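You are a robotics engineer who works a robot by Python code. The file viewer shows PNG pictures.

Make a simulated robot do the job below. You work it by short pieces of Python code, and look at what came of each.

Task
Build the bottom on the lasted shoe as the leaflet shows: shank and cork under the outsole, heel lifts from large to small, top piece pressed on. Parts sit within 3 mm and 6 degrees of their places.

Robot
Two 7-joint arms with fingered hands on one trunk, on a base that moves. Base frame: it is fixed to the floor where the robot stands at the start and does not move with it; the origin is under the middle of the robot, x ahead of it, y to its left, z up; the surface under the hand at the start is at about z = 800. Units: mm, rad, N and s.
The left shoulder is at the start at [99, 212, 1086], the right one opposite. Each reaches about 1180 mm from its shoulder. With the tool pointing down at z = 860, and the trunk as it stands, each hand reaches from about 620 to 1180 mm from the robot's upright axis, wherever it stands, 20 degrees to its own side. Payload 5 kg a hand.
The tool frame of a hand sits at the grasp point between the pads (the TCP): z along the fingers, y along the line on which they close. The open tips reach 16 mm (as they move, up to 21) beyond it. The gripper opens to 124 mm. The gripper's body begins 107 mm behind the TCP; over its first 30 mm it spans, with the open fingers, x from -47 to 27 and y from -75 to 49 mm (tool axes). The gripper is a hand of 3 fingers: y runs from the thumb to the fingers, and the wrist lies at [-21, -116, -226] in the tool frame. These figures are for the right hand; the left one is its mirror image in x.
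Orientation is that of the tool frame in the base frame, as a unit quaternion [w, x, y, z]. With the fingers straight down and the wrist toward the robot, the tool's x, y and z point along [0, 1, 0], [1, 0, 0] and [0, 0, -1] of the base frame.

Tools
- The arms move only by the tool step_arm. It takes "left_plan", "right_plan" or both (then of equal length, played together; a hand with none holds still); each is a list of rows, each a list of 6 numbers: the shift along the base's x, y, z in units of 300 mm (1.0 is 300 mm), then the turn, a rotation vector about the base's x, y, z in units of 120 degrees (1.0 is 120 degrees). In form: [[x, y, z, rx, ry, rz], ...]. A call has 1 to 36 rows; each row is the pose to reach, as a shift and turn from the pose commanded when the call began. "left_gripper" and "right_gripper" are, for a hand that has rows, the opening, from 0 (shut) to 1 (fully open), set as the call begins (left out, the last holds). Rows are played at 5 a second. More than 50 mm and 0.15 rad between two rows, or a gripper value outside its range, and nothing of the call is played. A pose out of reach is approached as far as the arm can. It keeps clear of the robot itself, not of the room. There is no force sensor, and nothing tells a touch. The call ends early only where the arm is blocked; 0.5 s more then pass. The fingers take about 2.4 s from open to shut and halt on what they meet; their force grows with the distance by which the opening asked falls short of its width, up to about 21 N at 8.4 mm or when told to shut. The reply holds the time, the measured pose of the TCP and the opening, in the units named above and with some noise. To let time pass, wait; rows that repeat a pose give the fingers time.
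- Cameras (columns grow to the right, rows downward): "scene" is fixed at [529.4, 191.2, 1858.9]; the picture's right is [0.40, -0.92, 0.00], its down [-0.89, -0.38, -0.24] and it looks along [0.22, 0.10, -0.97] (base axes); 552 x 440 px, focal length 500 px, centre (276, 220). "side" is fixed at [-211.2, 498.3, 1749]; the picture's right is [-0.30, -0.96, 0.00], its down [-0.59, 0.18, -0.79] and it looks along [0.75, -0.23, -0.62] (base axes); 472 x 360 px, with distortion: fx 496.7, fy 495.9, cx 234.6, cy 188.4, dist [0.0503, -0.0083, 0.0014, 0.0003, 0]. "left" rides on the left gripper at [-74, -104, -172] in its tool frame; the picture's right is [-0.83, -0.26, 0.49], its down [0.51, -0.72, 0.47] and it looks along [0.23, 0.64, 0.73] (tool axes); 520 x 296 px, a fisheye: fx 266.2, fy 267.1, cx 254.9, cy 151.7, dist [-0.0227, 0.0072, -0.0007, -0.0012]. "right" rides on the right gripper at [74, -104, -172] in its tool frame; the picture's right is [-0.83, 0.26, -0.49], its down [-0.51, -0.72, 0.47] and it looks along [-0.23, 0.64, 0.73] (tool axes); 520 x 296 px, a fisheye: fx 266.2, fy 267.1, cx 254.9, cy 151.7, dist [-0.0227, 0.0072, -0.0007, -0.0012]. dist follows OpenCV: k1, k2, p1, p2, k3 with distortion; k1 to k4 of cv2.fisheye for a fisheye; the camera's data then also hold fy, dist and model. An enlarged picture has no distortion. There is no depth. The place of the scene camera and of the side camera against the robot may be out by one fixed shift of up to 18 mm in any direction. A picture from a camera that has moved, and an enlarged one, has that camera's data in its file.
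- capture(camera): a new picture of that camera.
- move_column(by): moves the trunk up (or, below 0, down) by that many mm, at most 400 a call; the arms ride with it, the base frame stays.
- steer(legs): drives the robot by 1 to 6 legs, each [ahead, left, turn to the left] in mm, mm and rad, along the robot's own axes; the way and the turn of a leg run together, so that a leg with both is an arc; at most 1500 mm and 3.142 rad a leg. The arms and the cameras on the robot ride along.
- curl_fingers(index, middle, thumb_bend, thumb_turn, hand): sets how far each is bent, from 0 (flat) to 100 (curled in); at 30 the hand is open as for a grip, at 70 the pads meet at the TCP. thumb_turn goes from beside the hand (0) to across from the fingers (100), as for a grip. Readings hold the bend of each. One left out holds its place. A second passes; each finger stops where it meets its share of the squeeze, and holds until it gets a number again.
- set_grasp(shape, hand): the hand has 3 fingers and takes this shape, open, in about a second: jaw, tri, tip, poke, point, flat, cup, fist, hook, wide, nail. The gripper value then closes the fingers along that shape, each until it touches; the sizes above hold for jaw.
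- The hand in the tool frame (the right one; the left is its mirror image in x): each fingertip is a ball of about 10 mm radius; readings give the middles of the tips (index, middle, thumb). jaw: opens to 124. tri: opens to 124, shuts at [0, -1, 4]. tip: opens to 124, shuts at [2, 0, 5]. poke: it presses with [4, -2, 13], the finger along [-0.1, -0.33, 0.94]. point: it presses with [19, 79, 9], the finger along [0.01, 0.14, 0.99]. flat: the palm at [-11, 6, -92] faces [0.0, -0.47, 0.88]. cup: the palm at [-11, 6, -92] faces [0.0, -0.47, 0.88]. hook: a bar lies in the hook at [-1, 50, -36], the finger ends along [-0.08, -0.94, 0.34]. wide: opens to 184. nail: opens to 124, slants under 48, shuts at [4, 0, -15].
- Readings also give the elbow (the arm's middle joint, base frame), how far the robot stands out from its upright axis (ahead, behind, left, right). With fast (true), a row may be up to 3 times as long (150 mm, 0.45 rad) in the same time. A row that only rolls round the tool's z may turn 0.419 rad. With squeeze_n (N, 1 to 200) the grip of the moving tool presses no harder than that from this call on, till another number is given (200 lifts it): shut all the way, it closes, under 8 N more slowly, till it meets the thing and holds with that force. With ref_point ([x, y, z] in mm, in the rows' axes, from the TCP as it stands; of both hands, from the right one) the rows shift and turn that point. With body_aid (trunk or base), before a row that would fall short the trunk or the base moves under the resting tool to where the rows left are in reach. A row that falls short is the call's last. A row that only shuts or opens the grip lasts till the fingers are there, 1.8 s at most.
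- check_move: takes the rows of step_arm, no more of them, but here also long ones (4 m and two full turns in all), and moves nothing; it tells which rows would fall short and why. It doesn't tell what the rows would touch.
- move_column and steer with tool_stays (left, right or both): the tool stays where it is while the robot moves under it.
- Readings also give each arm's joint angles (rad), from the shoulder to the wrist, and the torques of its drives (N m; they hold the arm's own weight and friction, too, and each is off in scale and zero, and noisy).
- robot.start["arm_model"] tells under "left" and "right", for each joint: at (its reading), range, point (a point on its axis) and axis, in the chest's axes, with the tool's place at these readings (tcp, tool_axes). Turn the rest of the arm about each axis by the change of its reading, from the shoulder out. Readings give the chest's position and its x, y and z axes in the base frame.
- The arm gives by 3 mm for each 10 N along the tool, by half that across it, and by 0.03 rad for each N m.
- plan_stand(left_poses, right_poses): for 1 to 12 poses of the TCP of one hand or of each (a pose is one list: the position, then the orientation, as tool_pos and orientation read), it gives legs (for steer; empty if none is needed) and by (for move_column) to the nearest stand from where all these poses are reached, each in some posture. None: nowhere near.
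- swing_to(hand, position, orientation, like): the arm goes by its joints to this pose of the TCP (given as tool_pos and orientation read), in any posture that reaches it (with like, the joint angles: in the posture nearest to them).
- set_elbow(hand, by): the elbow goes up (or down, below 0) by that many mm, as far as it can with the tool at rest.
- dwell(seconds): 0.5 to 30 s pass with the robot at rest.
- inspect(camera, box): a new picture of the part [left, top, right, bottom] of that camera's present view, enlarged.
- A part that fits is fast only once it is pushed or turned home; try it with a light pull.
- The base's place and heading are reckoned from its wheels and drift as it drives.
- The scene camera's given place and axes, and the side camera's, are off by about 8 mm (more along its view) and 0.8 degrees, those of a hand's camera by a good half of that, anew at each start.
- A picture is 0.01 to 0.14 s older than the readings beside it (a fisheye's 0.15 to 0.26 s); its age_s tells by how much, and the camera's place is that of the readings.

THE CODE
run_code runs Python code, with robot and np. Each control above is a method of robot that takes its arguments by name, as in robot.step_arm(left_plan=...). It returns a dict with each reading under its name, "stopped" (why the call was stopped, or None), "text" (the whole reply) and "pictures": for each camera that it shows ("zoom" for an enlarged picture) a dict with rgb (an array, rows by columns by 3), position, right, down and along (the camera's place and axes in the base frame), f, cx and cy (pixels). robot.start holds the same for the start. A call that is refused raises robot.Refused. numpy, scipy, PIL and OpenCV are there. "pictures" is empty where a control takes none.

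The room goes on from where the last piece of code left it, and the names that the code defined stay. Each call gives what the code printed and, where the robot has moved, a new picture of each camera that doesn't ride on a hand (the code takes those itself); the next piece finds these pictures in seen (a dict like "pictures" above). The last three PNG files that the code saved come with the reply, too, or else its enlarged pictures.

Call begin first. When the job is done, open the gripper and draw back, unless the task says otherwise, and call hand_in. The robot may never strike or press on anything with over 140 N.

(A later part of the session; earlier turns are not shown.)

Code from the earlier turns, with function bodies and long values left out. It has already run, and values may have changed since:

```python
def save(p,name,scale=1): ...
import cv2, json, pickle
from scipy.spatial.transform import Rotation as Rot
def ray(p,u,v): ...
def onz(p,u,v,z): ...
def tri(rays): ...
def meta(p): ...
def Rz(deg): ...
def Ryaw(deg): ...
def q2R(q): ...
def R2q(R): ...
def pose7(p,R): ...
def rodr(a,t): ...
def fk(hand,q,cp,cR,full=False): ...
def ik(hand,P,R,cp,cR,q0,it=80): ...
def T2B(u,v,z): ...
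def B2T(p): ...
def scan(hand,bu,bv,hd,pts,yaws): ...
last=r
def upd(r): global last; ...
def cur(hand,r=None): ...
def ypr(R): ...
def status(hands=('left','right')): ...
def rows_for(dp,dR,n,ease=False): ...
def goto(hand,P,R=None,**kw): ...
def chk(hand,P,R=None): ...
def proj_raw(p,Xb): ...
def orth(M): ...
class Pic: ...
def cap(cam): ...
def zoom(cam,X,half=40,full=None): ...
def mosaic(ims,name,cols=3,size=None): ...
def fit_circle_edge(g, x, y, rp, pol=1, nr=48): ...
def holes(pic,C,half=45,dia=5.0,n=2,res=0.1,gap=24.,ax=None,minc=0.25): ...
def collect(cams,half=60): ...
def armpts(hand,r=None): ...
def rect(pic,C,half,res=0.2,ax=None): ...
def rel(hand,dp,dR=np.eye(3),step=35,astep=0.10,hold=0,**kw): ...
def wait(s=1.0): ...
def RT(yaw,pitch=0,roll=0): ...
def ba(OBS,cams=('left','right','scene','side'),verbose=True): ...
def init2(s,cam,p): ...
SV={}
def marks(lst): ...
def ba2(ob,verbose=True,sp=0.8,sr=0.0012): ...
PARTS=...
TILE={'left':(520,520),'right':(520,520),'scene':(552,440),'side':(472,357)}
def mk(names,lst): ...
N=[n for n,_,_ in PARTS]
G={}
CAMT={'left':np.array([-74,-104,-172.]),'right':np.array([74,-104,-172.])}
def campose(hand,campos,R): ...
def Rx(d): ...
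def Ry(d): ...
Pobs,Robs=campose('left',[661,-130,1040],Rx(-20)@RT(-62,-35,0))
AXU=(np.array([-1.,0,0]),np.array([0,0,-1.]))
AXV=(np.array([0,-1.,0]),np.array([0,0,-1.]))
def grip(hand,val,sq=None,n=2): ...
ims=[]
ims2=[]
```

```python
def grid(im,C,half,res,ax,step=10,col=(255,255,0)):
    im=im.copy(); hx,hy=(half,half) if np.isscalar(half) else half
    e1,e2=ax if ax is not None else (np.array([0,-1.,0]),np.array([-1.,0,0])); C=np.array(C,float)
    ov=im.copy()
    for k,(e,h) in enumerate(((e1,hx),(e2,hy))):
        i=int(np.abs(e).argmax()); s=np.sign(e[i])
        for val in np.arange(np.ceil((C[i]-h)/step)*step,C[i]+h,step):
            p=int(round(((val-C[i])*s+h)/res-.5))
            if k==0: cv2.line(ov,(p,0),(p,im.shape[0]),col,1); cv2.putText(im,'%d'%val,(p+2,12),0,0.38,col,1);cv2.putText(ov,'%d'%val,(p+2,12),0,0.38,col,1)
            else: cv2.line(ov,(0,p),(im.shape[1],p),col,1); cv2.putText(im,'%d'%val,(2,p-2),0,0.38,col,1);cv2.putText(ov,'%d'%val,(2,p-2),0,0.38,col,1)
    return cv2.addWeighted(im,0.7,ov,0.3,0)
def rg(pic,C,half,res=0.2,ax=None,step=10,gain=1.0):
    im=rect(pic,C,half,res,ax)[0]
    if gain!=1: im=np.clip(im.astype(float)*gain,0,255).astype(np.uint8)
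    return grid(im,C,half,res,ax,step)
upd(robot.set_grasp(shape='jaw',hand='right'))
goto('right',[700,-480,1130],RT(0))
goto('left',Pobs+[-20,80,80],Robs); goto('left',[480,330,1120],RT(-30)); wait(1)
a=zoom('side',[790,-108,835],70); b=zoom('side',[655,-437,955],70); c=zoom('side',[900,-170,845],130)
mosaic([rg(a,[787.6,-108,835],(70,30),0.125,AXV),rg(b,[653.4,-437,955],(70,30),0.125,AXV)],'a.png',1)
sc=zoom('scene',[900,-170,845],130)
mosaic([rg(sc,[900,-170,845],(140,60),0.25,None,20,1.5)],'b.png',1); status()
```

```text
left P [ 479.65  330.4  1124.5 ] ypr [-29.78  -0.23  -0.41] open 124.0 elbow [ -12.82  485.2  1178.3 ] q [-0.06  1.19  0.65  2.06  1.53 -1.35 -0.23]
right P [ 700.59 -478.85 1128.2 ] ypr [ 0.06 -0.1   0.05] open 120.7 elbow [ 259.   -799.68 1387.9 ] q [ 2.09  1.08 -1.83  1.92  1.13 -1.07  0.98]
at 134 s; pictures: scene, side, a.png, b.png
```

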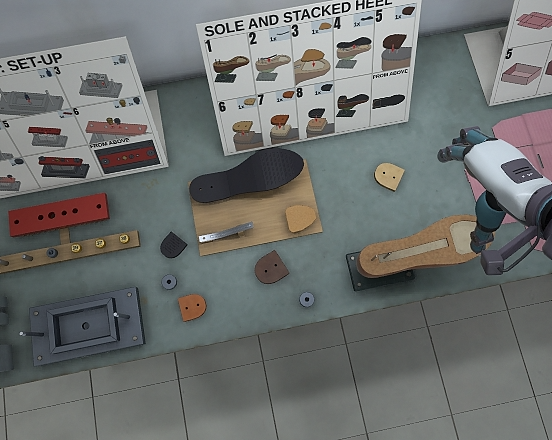

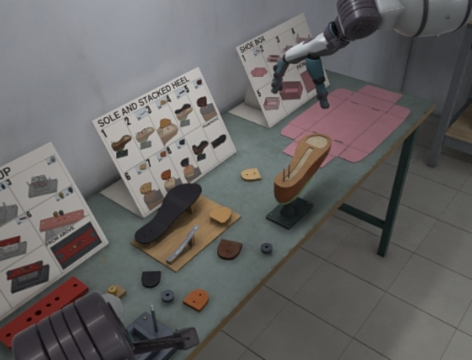

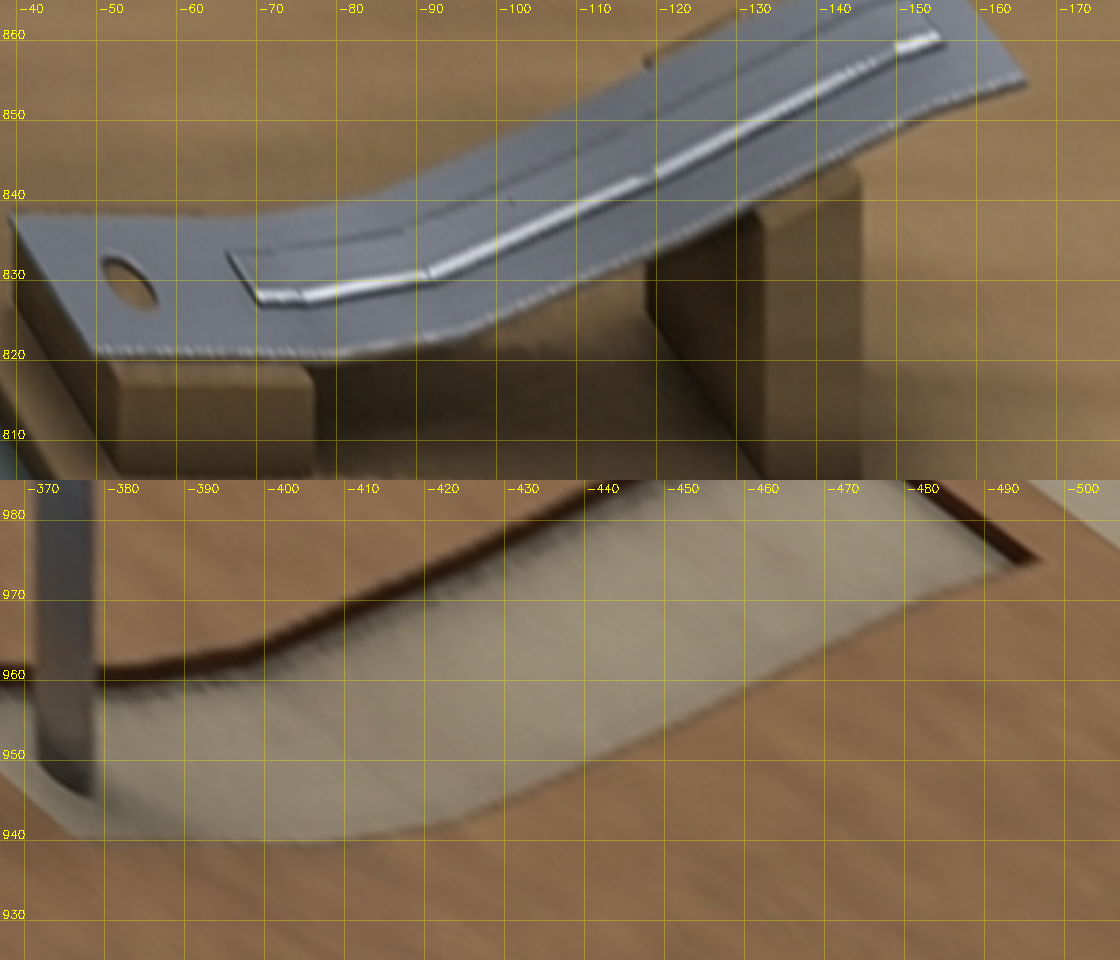

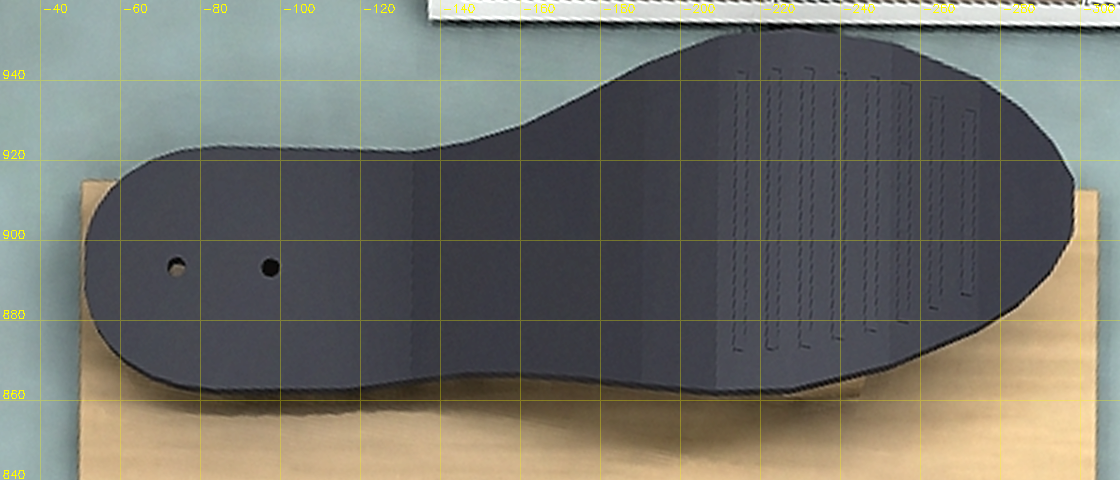

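```python
def segd(P,a,b):
    t=np.clip((P-a)@(b-a)/((b-a)@(b-a)),0,1); return np.linalg.norm(P-(a+t[:,None]*(b-a)),axis=1).min()
LASTPTS=np.array([[u,v,z] for u in(625,661,700) for v,z in[(-342,985),(-365,985),(-390,985),(-420,985),(-450,975),(-480,985),(-510,990),(-545,990),(-580,985)]],float)
def clear(hand):
    pts,P=armpts(hand); _,R=cur(hand)
    return dict(fore=round(segd(LASTPTS,pts[3],pts[5])-80),drum=round(segd(LASTPTS,pts[5],pts[6])-65),hand=round(segd(LASTPTS,pts[6],P-110*R[:,2])-55),cam=round(segd(LASTPTS,pts[6],P+R@CAMT[hand])-25))
def gop(hand,P,R=None,tol=0.3,n=3,**kw):
    if R is None: R=cur(hand)[1]
    goto(hand,P,R,**kw); wait(.5)
    for i in range(n):
        p,r=cur(hand)
        if np.linalg.norm(p-P)<tol and Rot.from_matrix(R@r.T).magnitude()<0.004: break
        goto(hand,P,R,hold=1); wait(.5)
    p,r=cur(hand); print('err',p-P,np.degrees(Rot.from_matrix(r@R.T).as_rotvec()))
Rsh=RT(-0.55,0,-25.4); Psh=np.array([793.85,-108,828.6])-5*Rsh[:,2]
print(chk('right',Psh,Rsh))
goto('right',[790,-120,1080],RT(0,0,-10),right_gripper=0.28); print(clear('right'))
goto('right',Psh-120*Rsh[:,2],Rsh); print(clear('right')); status(['right'])
gop('right',Psh-45*Rsh[:,2],Rsh); print(clear('right')); status(['right'])
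a=zoom('right',[794,-95,828],50); b=zoom('side',[794,-105,845],60)
mosaic([a.rgb,b.rgb],'a.png',2)
```

```text
every row is in reach
right fingertips at the last pose, as now bent (base frame): [[771.0, 404.0, 825.0], [783.0, 386.0, 834.0], [656.0, 319.0, 830.0]]
{'fore': 285, 'drum': 295, 'hand': 271, 'cam': 335}
{'fore': 226, 'drum': 307, 'hand': 299, 'cam': 347}
right P [794.08 -52.03 939.9 ] ypr [ -0.67   0.19 -25.12] open 34.8 elbow [ 488.04 -341.81 1308.8 ] q [ 1.83 -0.04 -1.97  1.15  0.94 -1.39  1.25]
err [2.73 0.07 3.53] [-0.02 -0.39  0.38]
{'fore': 165, 'drum': 255, 'hand': 258, 'cam': 295}
right P [796.79 -86.48 877.3 ] ypr [ -0.17  -0.39 -25.42] open 34.8 elbow [ 482.24 -364.98 1255.2 ] q [ 1.72  0.01 -1.94  1.15  0.81 -1.36  1.25]
at 144 s; pictures: scene, side, a.png
```

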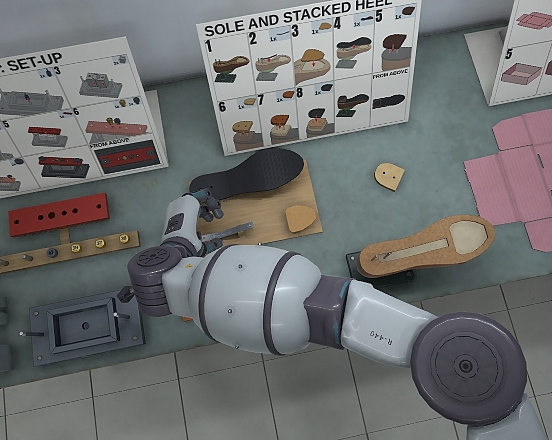

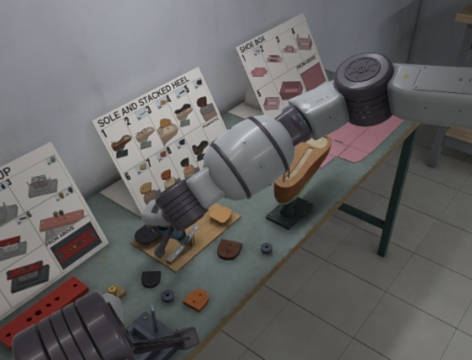

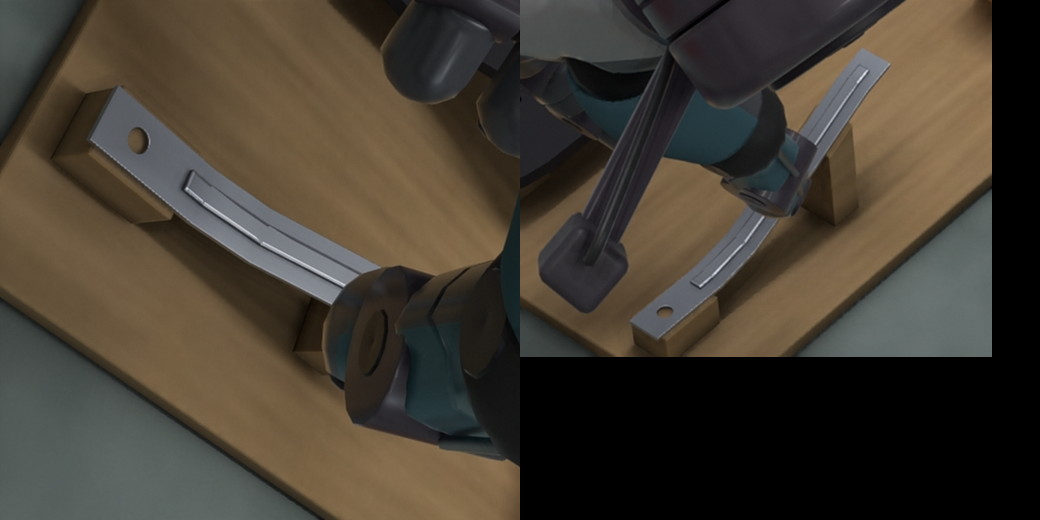

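```python
def shhole():
    z=zoom('right',G['sh_hole'],20); im,back=rect(z,G['sh_hole'],10,0.05)
    g=im[...,2].astype(np.float32); sm=cv2.blur(g,(60,60)); c=sm[120:280,120:280]; y,x=np.unravel_index(c.argmin(),c.shape)
    x,y,r_,e=fit_circle_edge(g,x+120,y+120,56); return back(x,y)-G['sh_hole'],2*r_*.05
p0,r0=cur('right'); print(shhole()); acc=np.zeros(3)
for d in [(0,0,0),(-1,0,0),(-1,0,0),(-1,0,0),(1,0,0),(1,0,0),(1,0,0),(0,1,0),(0,1,0),(0,1,0),(0,-1,0),(0,-1,0),(0,-1,0),(0,0,-1),(0,0,-1),(0,0,-1),(0,0,1),(0,0,1),(0,0,1)]:
    rel('right',d,hold=1); pa=cur('right')[0]; wait(1); acc+=d; p,r=cur('right')
    print(acc,'imm',pa-p0,'read',p-p0,np.degrees(Rot.from_matrix(r@r0.T).as_rotvec()),'hole',shhole()[0][:2],B2T(last['chest position']))
```

```text
(array([0.56, 1.08, 0.  ]), np.float64(5.319398507176104))
[0. 0. 0.] imm [0. 0. 0.] read [0. 0. 0.] [0. 0. 0.] hole [0.55 1.08] [  -9.41 -179.95 1342.3 ]
[-1.  0.  0.] imm [-0.67 -0.27 -1.6 ] read [-0.59 -0.33 -1.6 ] [0. 0. 0.] hole [0.01 1.02] [  -9.41 -179.95 1342.3 ]
[-2.  0.  0.] imm [-1.19 -0.15 -1.8 ] read [-1.19 -0.15 -1.7 ] [0. 0. 0.] hole [-1.28  1.95] [  -9.41 -179.95 1342.3 ]
[-3.  0.  0.] imm [-1.19 -0.15 -1.7 ] read [-1.19 -0.15 -1.7 ] [0. 0. 0.] hole [-1.26  1.96] [  -9.41 -179.95 1342.3 ]
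[-2.  0.  0.] imm [-1.19 -0.15 -1.7 ] read [-1.19 -0.15 -1.7 ] [0. 0. 0.] hole [-1.26  1.96] [  -9.41 -179.95 1342.3 ]
[-1.  0.  0.] imm [-0.92 -0.46 -1.8 ] read [-0.9 -0.6 -1.8] [0. 0. 0.] hole [-0.13 -0.14] [  -9.41 -179.95 1342.3 ]
[0. 0. 0.] imm [-0.46 -1.02 -2.2 ] read [-0.46 -1.02 -2.2 ] [0. 0. 0.] hole [0.71 1.99] [  -9.41 -179.95 1342.3 ]
[0. 1. 0.] imm [-0.46 -1.02 -2.2 ] read [-0.46 -1.02 -2.2 ] [0. 0. 0.] hole [0.83 2.05] [  -9.41 -179.95 1342.3 ]
[0. 2. 0.] imm [-1.07  1.09 -1.4 ] read [-0.99  1.04 -1.4 ] [0. 0. 0.] hole [-0.72  0.55] [  -9.41 -179.95 1342.3 ]
[0. 3. 0.] imm [-1.37  1.54 -1.5 ] read [-1.45  1.6  -1.6 ] [0. 0. 0.] hole [0.25 0.83] [  -9.41 -179.95 1342.3 ]
[0. 2. 0.] imm [-1.27  0.27 -3.  ] read [-0.94  0.04 -3.3 ] [0. 0. 0.] hole [-1.45  1.83] [  -8.85 -179.49 1342.4 ]
[0. 1. 0.] imm [ 0.01  0.72 -2.5 ] read [-0.07  0.78 -2.7 ] [0. 0. 0.] hole [-0.19  1.3 ] [  -8.8  -179.41 1342.4 ]
[0. 0. 0.] imm [ 0.   -1.94 -1.8 ] read [ 0.14 -1.92 -1.7 ] [0. 0. 0.] hole [-0.4   0.45] [  -8.8  -179.41 1342.4 ]
[ 0.  0. -1.] imm [ 0.26 -1.75 -3.  ] read [ 0.26 -1.75 -3.1 ] [0. 0. 0.] hole [0.11 0.08] [  -8.8  -179.41 1342.4 ]
[ 0.  0. -2.] imm [ 0.04 -1.   -5.2 ] read [ 0.04 -1.   -5.1 ] [0. 0. 0.] hole [0.7 0.3] [  -8.8  -179.41 1342.4 ]
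[ 0.  0. -3.] imm [ 0.38 -0.5  -5.8 ] read [ 0.3  -0.45 -5.7 ] [0. 0. 0.] hole [ 0.82 -0.02] [  -8.8  -179.41 1342.4 ]
[ 0.  0. -2.] imm [-0.18 -1.33 -5.1 ] read [-0.24 -1.41 -5.3 ] [0. 0. 0.] hole [-0.42  1.08] [  -8.8  -179.41 1342.4 ]
[ 0.  0. -1.] imm [-0.76 -0.57 -3.6 ] read [-0.81 -0.66 -3.8 ] [0. 0. 0.] hole [ 0.14 -0.23] [  -8.8  -179.41 1342.4 ]
[0. 0. 0.] imm [-0.2  -0.83 -2.6 ] read [-0.37 -0.72 -2.8 ] [0. 0. 0.] hole [-0.36  1.41] [  -8.8  -179.41 1342.4 ]
at 173 s; pictures: scene, side, 492_zoom.png, 496_zoom.png, 500_zoom.png
```

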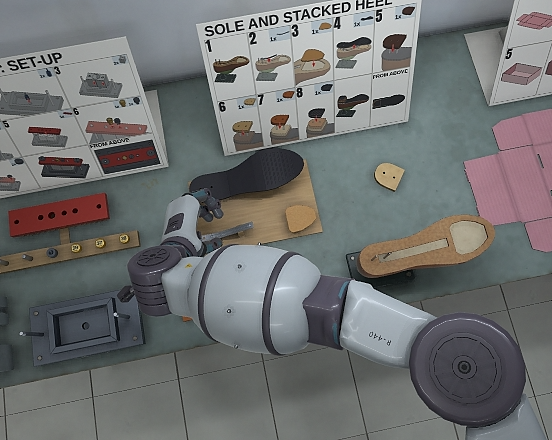

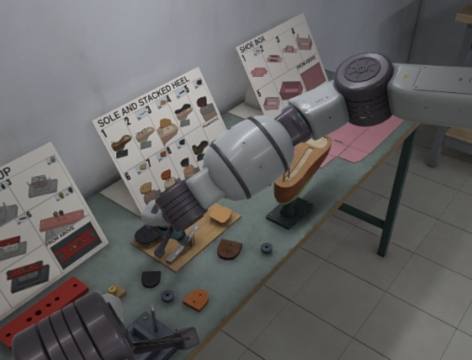

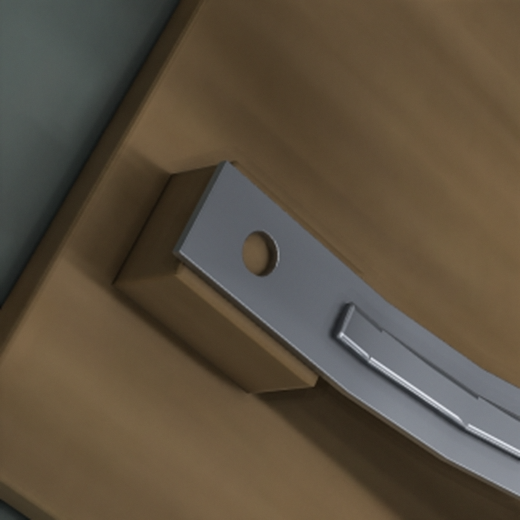

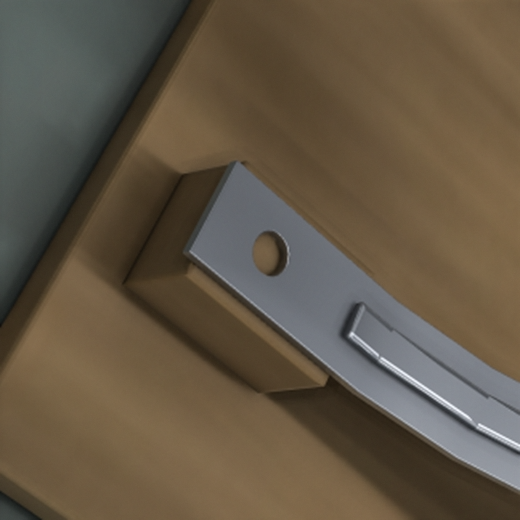

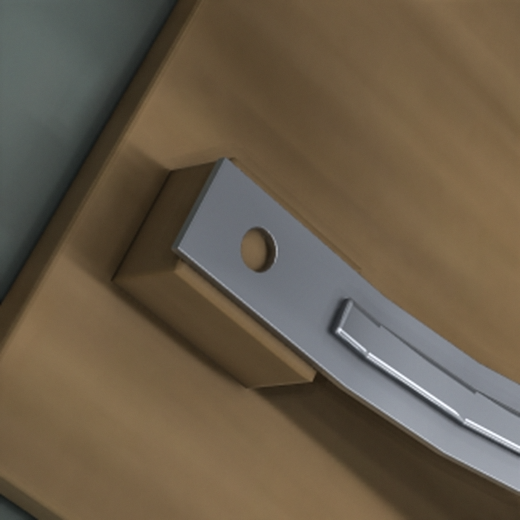

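```python
def gop(hand,P,R=None,tol=0.8,n=8,gain=0.5,first=True,verbose=True,**kw):
    P=np.array(P,float)
    if R is None: R=cur(hand)[1]
    if first: goto(hand,P,R,**kw); wait(.5)
    for i in range(n):
        p,r=cur(hand); rv=Rot.from_matrix(R@r.T).as_rotvec()
        if np.abs(p-P).max()<tol and np.linalg.norm(rv)<0.008: break
        rel(hand,gain*(P-p),Rot.from_rotvec(gain*rv).as_matrix(),hold=1); wait(.5)
    p,r=cur(hand)
    if verbose: print('it',i,'err',p-P,np.degrees(Rot.from_matrix(r@R.T).as_rotvec()))
gop('right',Psh-15*Rsh[:,2],Rsh,step=15)
gop('right',Psh,Rsh,step=8); print(clear('right')); status(['right']); print(shhole())
a=zoom('right',[794,-100,828],40); b=zoom('side',[794,-105,835],50)
def draw(pic,pts,col=(0,255,0),k=1,r=3):
    im=np.ascontiguousarray(pic.rgb.copy())
    if k!=1: im=cv2.resize(im,None,fx=k,fy=k,interpolation=cv2.INTER_CUBIC)
    for P in pts:
        u,v=pic.proj(P)*k-.5; cv2.circle(im,(int(round(u*16)),int(round(v*16))),r*16,col,1,cv2.LINE_AA,4)
    return im
def tips(hand):
    P,R=cur(hand); return [P+R@np.array(t) for t in last[hand+'_fingertips']]
print(tips('right'))
pp=[G[k] for k in('sh_hole','sh_A','sh_B','sh_C','sh_D')]+tips('right')
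mosaic([draw(a,pp),draw(b,pp)],'a.png',2)
```

```text
it 1 err [ 0.57  0.57 -0.37] [ 0.07  0.05 -0.25]
it 1 err [ 0.28 -0.76  0.68] [0.12 0.07 0.27]
{'fore': 134, 'drum': 230, 'hand': 237, 'cam': 270}
right P [ 794.15 -106.62  833.8 ] ypr [ -0.28   0.07 -25.28] open 34.8 elbow [ 476.64 -373.51 1235.8 ] q [ 1.67  0.03 -1.97  1.13  0.78 -1.31  1.28]
(array([-0.68,  1.08,  0.  ]), np.float64(5.233879452266539))
[array([ 820.87, -101.95,  825.42]), array([ 821.57, -123.8 ,  836.07]), array([ 766.74, -108.66,  831.32])]
at 179 s; pictures: scene, side, a.png
```

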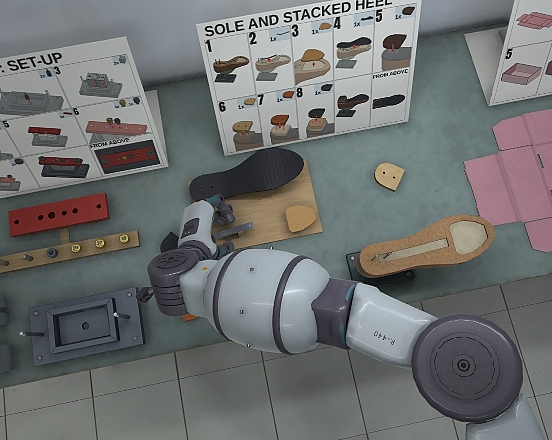

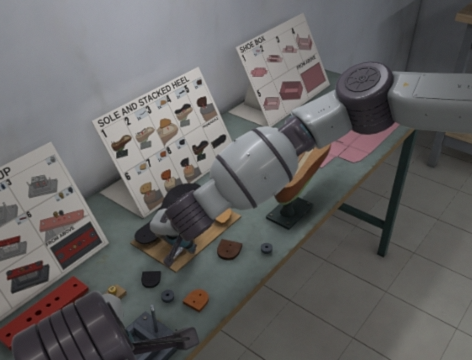

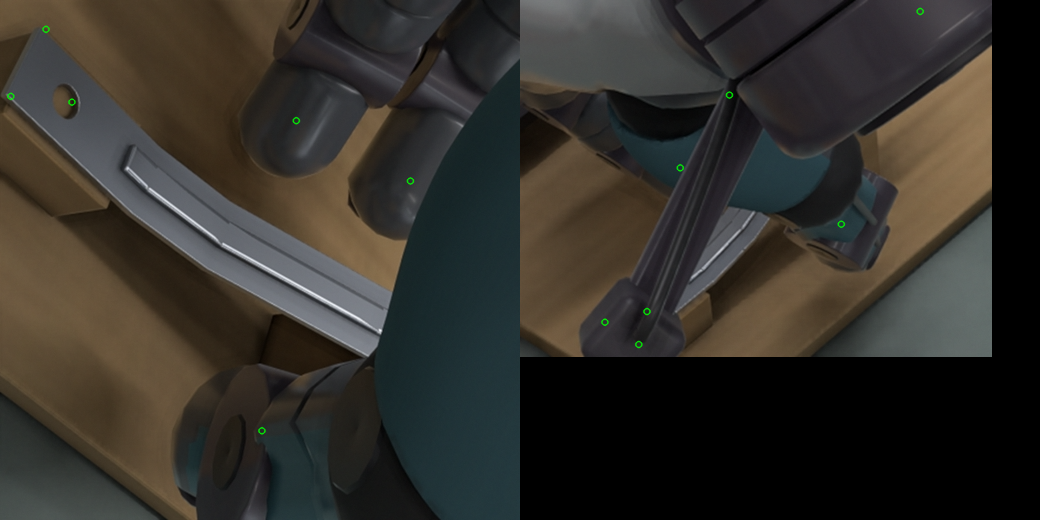

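```python
gop('right',Psh+[0,0,-0.9],Rsh,first=False,tol=0.7)
print(shhole())
grip('right',0.16,sq=8,n=3); 
grip('right',0.0,sq=8,n=4); wait(1); status(['right']); print(last['right_fingertips'],last['right_bend']); print(tips('right')); print(shhole())
a=zoom('right',[794,-95,828],40); mosaic([draw(a,pp[:5],k=2)],'a.png')
```

```text
it 7 err [1.11 0.98 0.08] [-0.04  0.08  0.11]
(array([-0.08,  1.92,  0.  ]), np.float64(5.220776953734177))
right P [ 794.9  -104.82  832.6 ] ypr [ -0.44   0.08 -25.44] open 11.4 elbow [ 478.64 -375.72 1233.  ] q [ 1.67  0.03 -1.97  1.13  0.78 -1.31  1.28]
[[8.1, 14.0, 4.0], [-15.8, 13.9, 5.3], [-0.3, -15.5, 3.5]] [68.0, 67.0, 66.0, 100.0]
[array([808.93, -99.33, 825.49]), array([ 808.67, -121.47,  834.58]), array([ 779.38, -106.48,  829.59])]
(array([-0.42,  2.02,  0.  ]), np.float64(5.27501371876481))
at 191 s; pictures: scene, side, a.png
```

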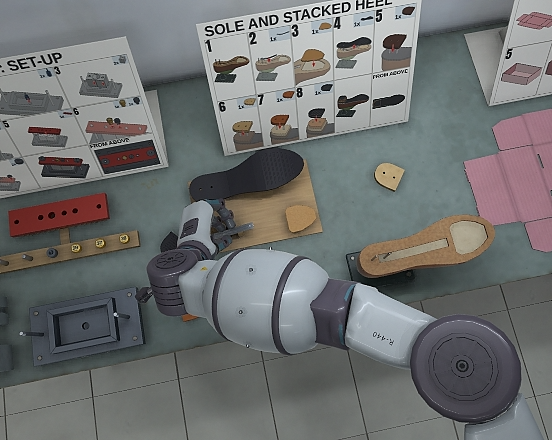

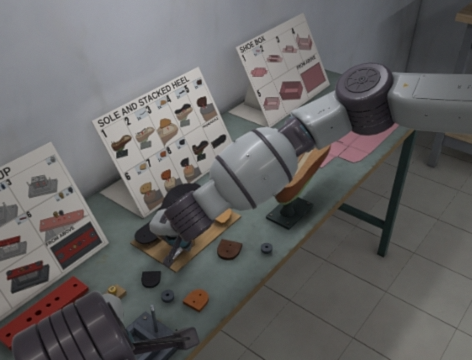

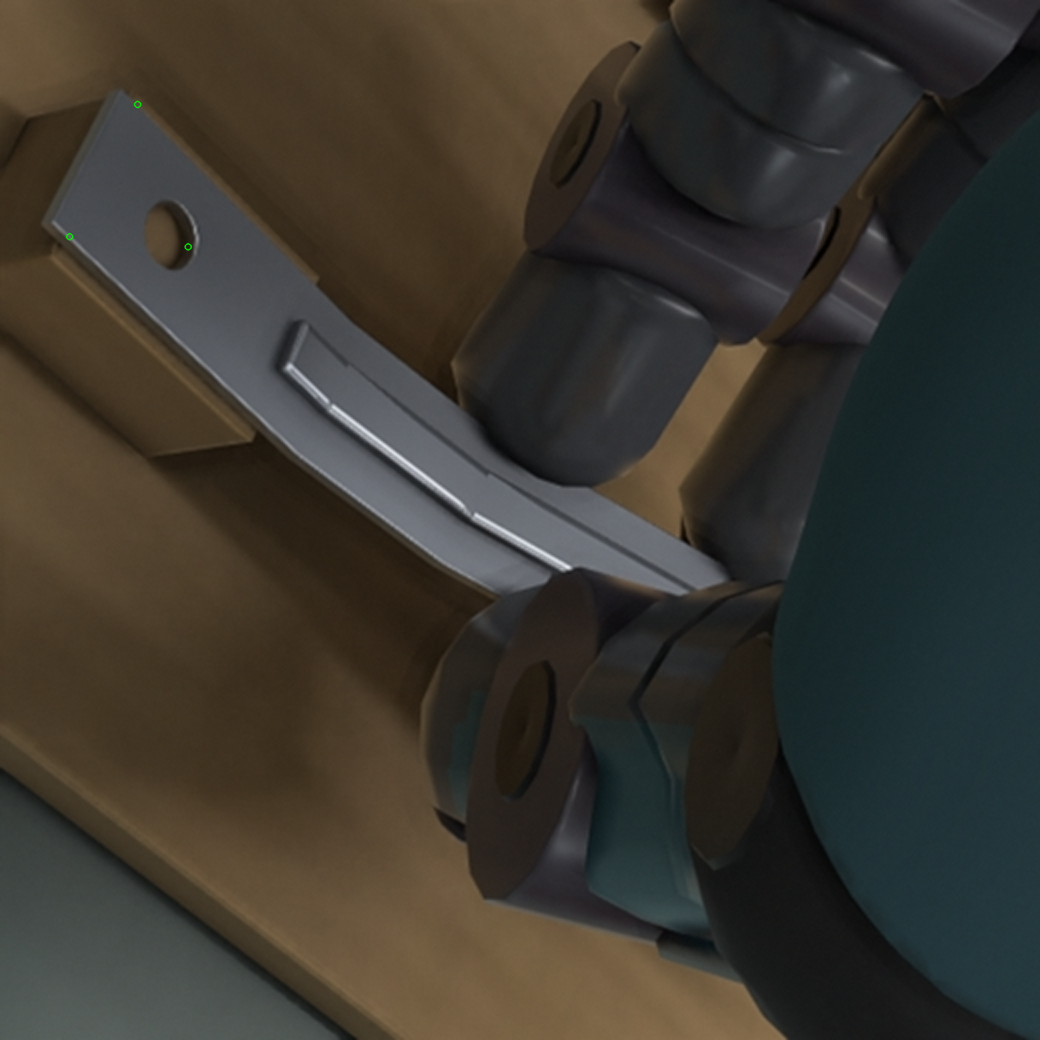

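```python
def totool(hand,X):
    P,R=cur(hand); return R.T@(np.array(X)-P)
def fromtool(hand,x):
    P,R=cur(hand); return P+R@np.array(x)
hole_t=totool('right',G['sh_hole']+[-0.4,2,0]); print(hole_t)
def rebox(cam,box): return Pic(cam,robot.inspect(camera=cam,box=box)['pictures']['zoom'])
c=cap('right').proj(fromtool('right',[25,0,0])); BOX=[int(c[0]-55),int(c[1]-55),int(c[0]+55),int(c[1]+55)]; print(BOX)
i0=rebox('right',BOX)
rel('right',[0,0,6],step=3); wait(1); i1=rebox('right',BOX)
rel('right',[0,0,30],step=8); wait(1); i2=rebox('right',BOX)
print(last['right_opening'],last['right_fingertips'])
mosaic([i0.rgb,i1.rgb,i2.rgb],'a.png',3)
```

```text
[47.29 -1.08 -8.34]
[180, 141, 290, 251]
0.0 [[8.5, 7.5, 5.0], [-16.3, 3.6, 4.4], [-0.3, -7.1, 3.9]]
at 195 s; pictures: scene, side, a.png
```

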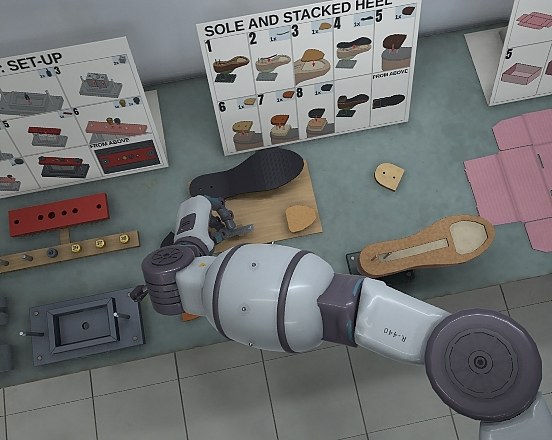

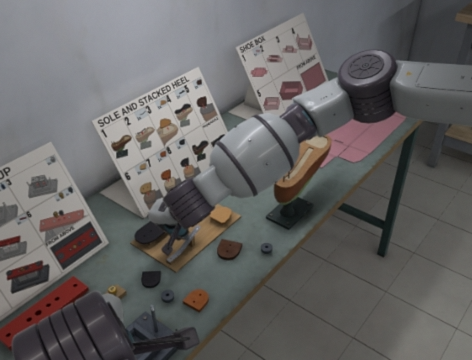

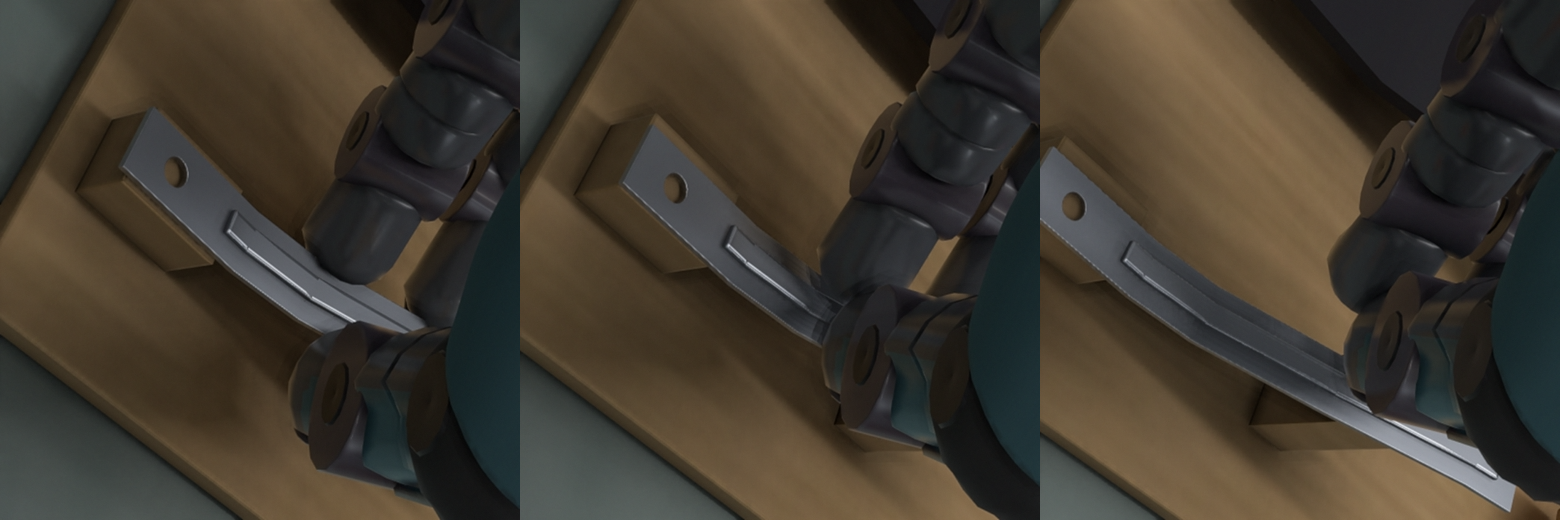

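```python
rel('right',-110*Rsh[:,2]); goto('right',[760,-200,1100],RT(0,0,-10)); goto('right',[661,-377,1050],RT(0)); wait(.5)
for n,P,h in PARTS[:2]:
    for c in('scene','side'): SV[n,c]=zoom(c,P,h)
mosaic([draw(SV[n,c],pp[:5]) for c in('scene','side') for n in('shH','shT')],'b.png',2)
goto('left',Pobs+[-20,80,80],Robs); goto('left',Pobs,Robs)
upd(robot.set_grasp(shape='nail',hand='right')); ims=[]
for op in (0.22,0.12,0.05,0.0):
    grip('right',op,n=6); wait(.5)
    print(op,last['right_opening'],last['right_bend'],last['right_fingertips'])
    P,R=cur('right'); C_=P+[0,3,10]; z=zoom('left',C_,32); im=rect(z,C_,(30,17),0.08,AXU)[0]
    im=np.clip(im*1.8,0,255).astype(np.uint8); ims.append(grid(im,[0,0,10],(30,17),0.08,AXU,5))
mosaic(ims,'a.png',2)
```

```text
0.22 26.1 [71.0, 93.0, 50.0, 100.0] [[5.1, 22.9, -13.5], [-12.6, -4.4, -56.1], [2.9, -23.9, -16.0]]
0.12 14.9 [73.0, 93.0, 50.0, 100.0] [[5.1, 16.8, -13.3], [-12.6, -4.4, -56.1], [2.8, -18.0, -17.0]]
0.05 7.1 [74.0, 93.0, 50.0, 100.0] [[6.3, 13.2, -13.8], [-12.7, -4.1, -57.2], [3.0, -13.4, -16.4]]
0.0 0.0 [76.0, 100.0, 55.0, 100.0] [[7.1, 6.5, -13.6], [-13.1, -3.5, -70.7], [3.3, -9.0, -17.8]]
at 219 s; pictures: scene, side, b.png, a.png
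```

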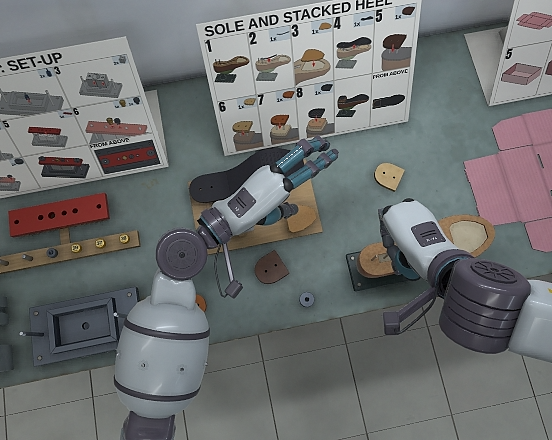

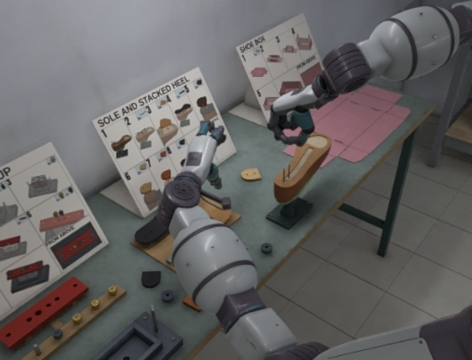

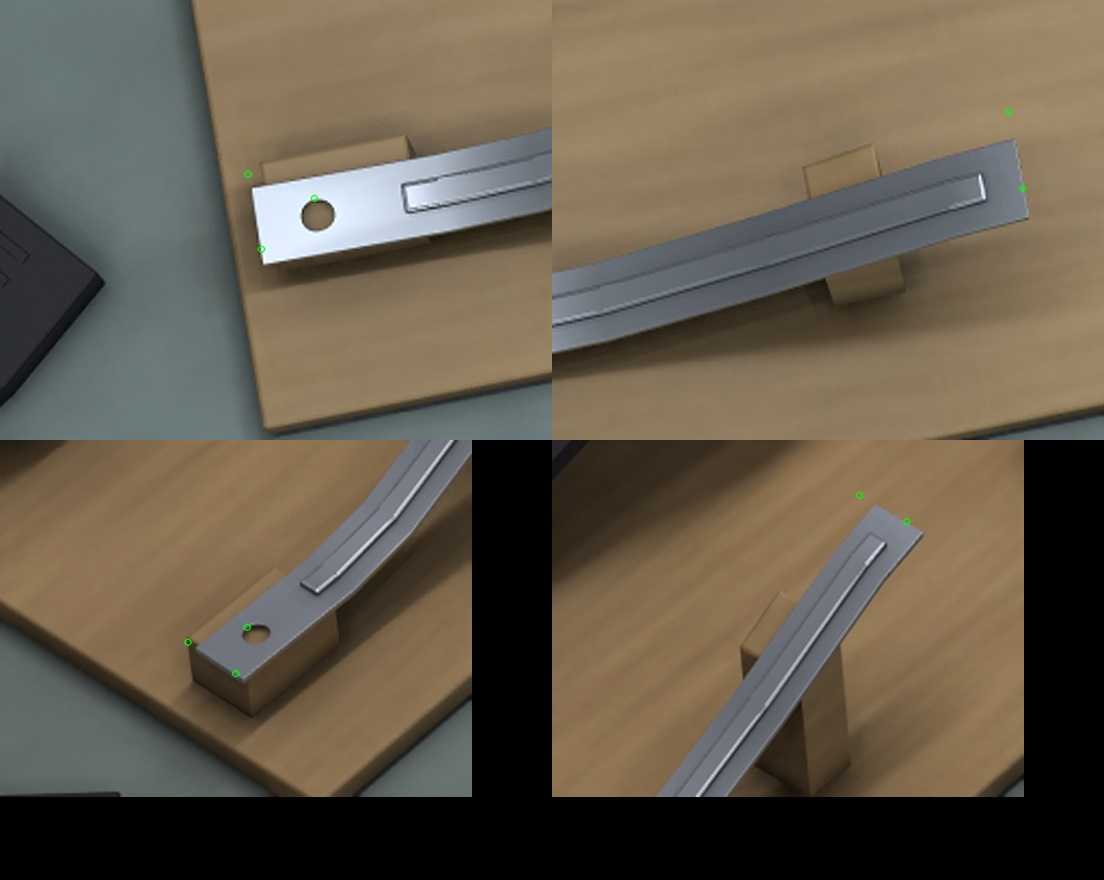

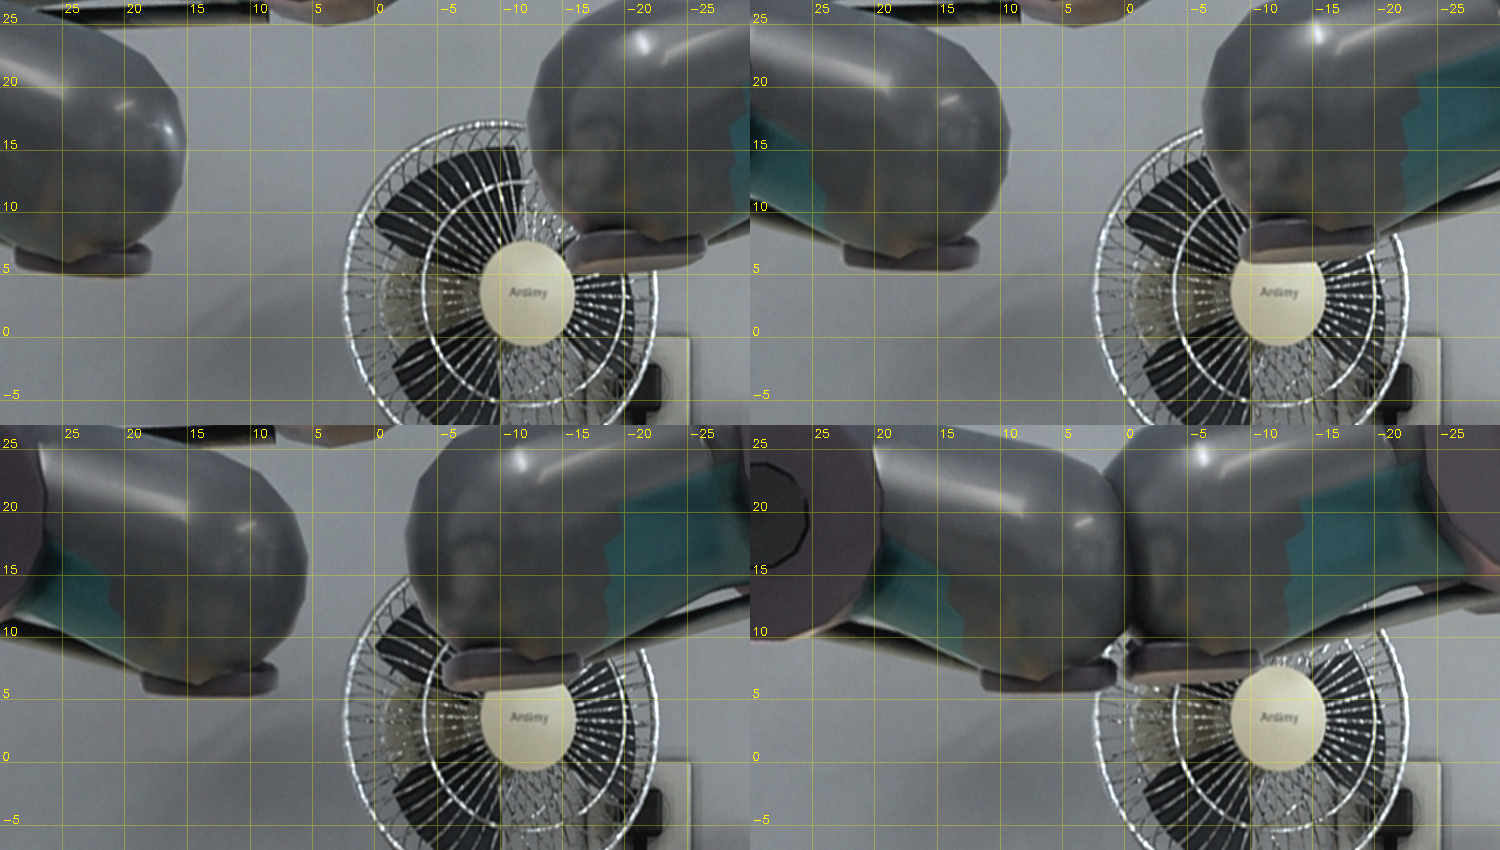

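```python
def m2(n,a,b): return marks([(SV[n,'scene'],a[0]+.5,a[1]+.5),(SV[n,'side'],b[0]+.5,b[1]+.5)])
G2={}
for k,n,a,b in [('sh_hole','shH',(318,215),(256,634-440)),('sh_A','shH',(251,188),(196,649-440)),('sh_B','shH',(264,265),(243,680-440)),('sh_C','shT',(1014-552,139),(876-552,504-440)),('sh_D','shT',(1029-552,218),(922-552,533-440))]:
    G2[k],e=m2(n,a,b); print(k,G2[k],e,G2[k]-G[k])
G.update(G2); pp=[G[k] for k in('sh_hole','sh_A','sh_B','sh_C','sh_D')]
hA=(G['sh_A']+G['sh_B'])/2; hC=(G['sh_C']+G['sh_D'])/2; d=hC-hA; yaw_sh=np.degrees(np.arctan2(d[0],-d[1])); print(yaw_sh)
goto('left',Pobs+[-20,80,80],Robs); goto('left',[480,330,1120],RT(-30))
grip('right',0.2,n=4); wait(.5); print(last['right_fingertips'])
```

```text
sh_hole [791.89 -60.53 819.47] [0.1909517473779046, 0.1909517473777586] [-2.66 -0.01 -0.35]
sh_A [798.46 -50.78 819.36] [0.07384608899371806, 0.07384608899369811] [-2.24 -0.04 -0.61]
sh_B [785.69 -50.54 819.27] [0.24158989938874856, 0.24158989938882725] [-2.48  0.15 -0.23]
sh_C [ 795.04 -166.43  855.69] [0.052135101943739784, 0.052135101943624286] [-4.58  0.01  0.07]
sh_D [ 782.41 -166.07  855.23] [0.3087406820928756, 0.3087406820925899] [-4.51  0.08 -0.64]
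-1.6590234989293613
[[4.4, 23.5, -13.4], [-12.9, -4.0, -55.2], [3.1, -24.2, -15.8]]
at 227 s; pictures: scene, side
```

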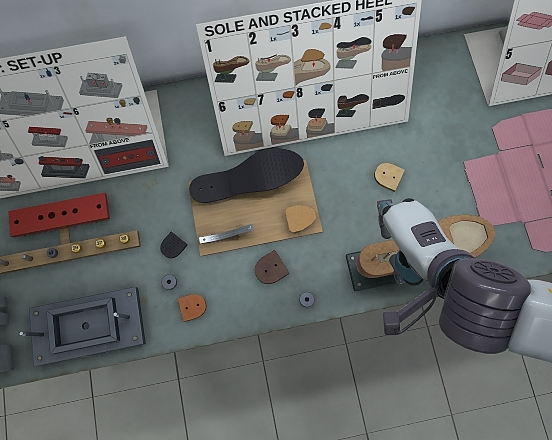

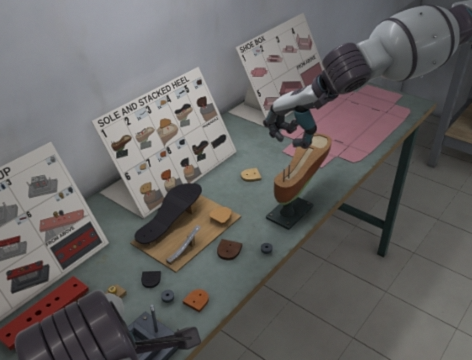

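```python
Rs=RT(yaw_sh,0,-25.4); Rn=Rs@Rz(5)@Rx(-3); Xs=np.array([790.35,-110,829.3]); Pn=Xs-Rn@np.array([4.5,0,-10])
goto('right',[700,-330,1090],RT(0)); goto('right',[790,-120,1080],RT(0,0,-10)); goto('right',Pn-110*Rs[:,2],Rn)
gop('right',Pn-30*Rs[:,2],Rn,tol=1.0,step=20); print(shhole())
gop('right',Pn,Rn,step=8,tol=0.7); print(clear('right')); status(['right']); print(shhole()); print(tips('right'))
a=zoom('right',[790,-100,828],35); mosaic([draw(a,pp+tips('right'),k=2)],'a.png')
```

```text
it 3 err [ 0.93  0.57 -0.22] [ 0.04  0.03 -0.02]
(array([0.58, 1.01, 0.  ]), np.float64(5.257879010366236))
it 6 err [-0.58  0.41 -0.12] [ 0.04  0.03 -0.02]
{'fore': 127, 'drum': 226, 'hand': 231, 'cam': 266}
right P [ 789.66 -117.96  822.1 ] ypr [ -4.92  -4.82 -25.35] open 24.7 elbow [ 477.1  -374.07 1233.3 ] q [ 1.67  0.03 -2.02  1.16  0.72 -1.36  1.43]
(array([ 1.72, -0.34,  0.  ]), np.float64(5.267384038106295))
[array([ 812.96, -110.22,  834.27]), array([ 782.07, -105.28,  876.97]), array([ 765.37, -106.27,  832.97])]
at 246 s; pictures: scene, side, a.png
```

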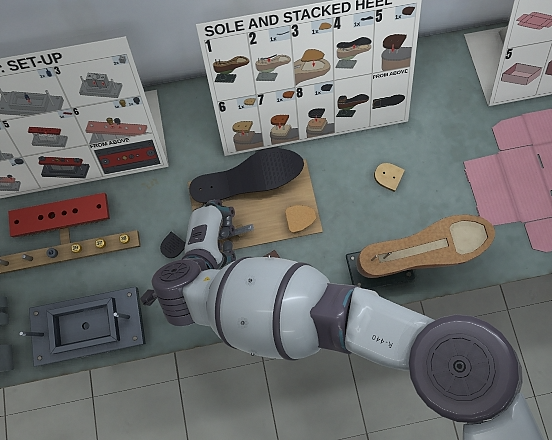

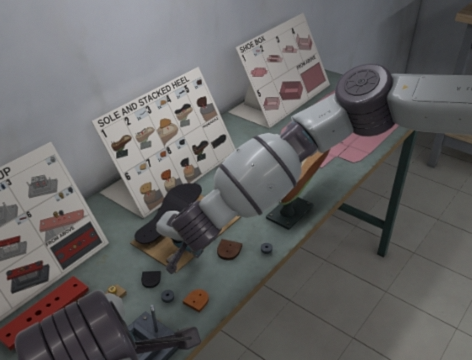

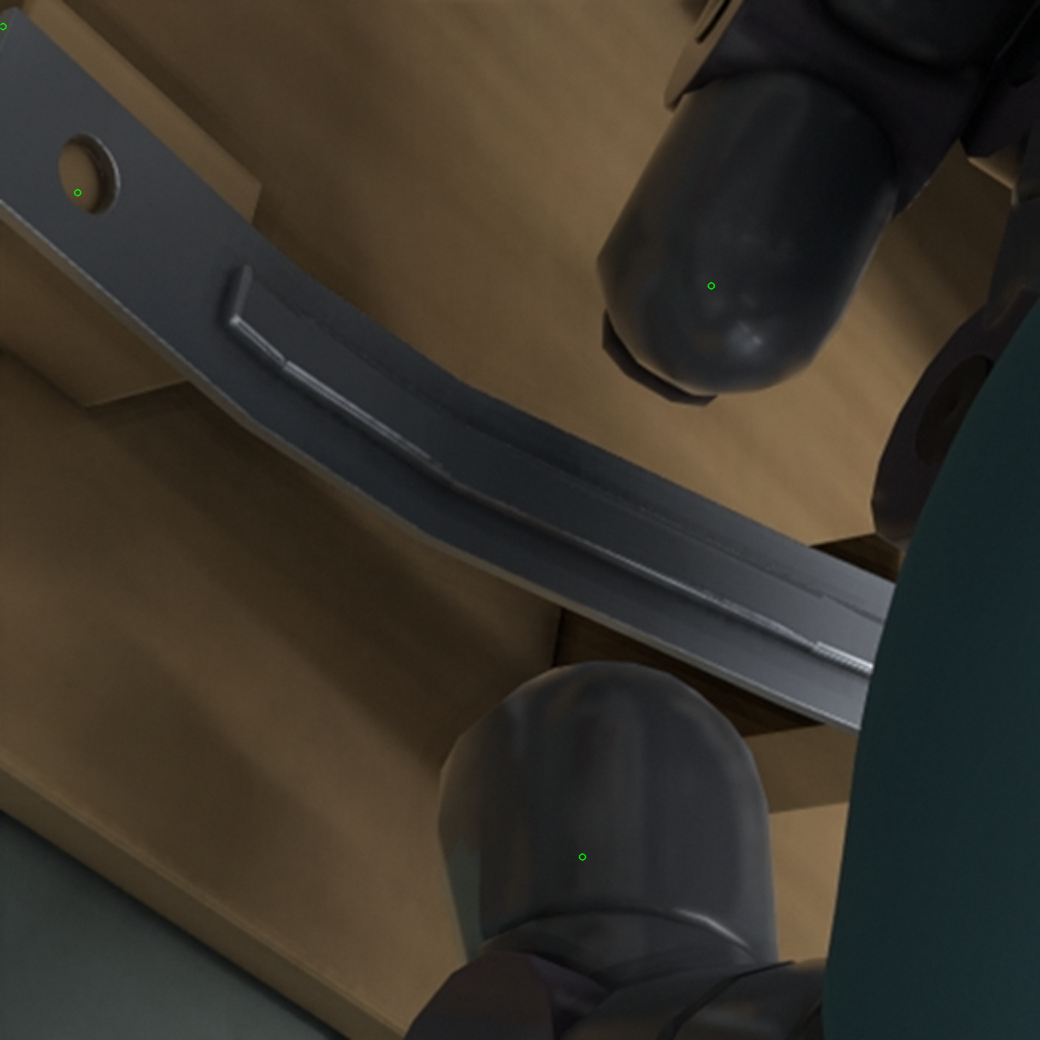

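```python
gop('right',Pn+[1.5,0,0],Rn,first=False,tol=0.7,gain=0.6); print(shhole()); print(tips('right'))
c=cap('right').proj(fromtool('right',[22,0,-12])); BOX=[int(c[0]-50),int(c[1]-50),int(c[0]+50),int(c[1]+50)]
i0=rebox('right',BOX)
grip('right',0.0,sq=5,n=6); wait(1); print(last['right_opening'],last['right_fingertips'],last['right_bend']); print(tips('right')); print(shhole())
i1=rebox('right',BOX); mosaic([i0.rgb,i1.rgb],'a.png',2,size=780)
```

```text
it 5 err [0.11 0.25 0.08] [0.16 0.09 0.02]
(array([ 1.36, -0.06,  0.  ]), np.float64(5.283062956223542))
[array([ 815.16, -110.39,  834.46]), array([ 784.31, -105.57,  877.21]), array([ 767.56, -106.48,  833.22])]
4.4 [[6.7, 10.0, -14.5], [-13.2, -3.5, -68.2], [2.9, -14.1, -16.7]] [75.0, 99.0, 50.0, 100.0]
[array([ 804.44, -106.95,  834.43]), array([ 786.91, -100.05,  890.17]), array([ 780.01, -107.35,  836.1 ])]
(array([-0.03,  0.97,  0.  ]), np.float64(5.215316742299346))
at 254 s; pictures: scene, side, a.png
```

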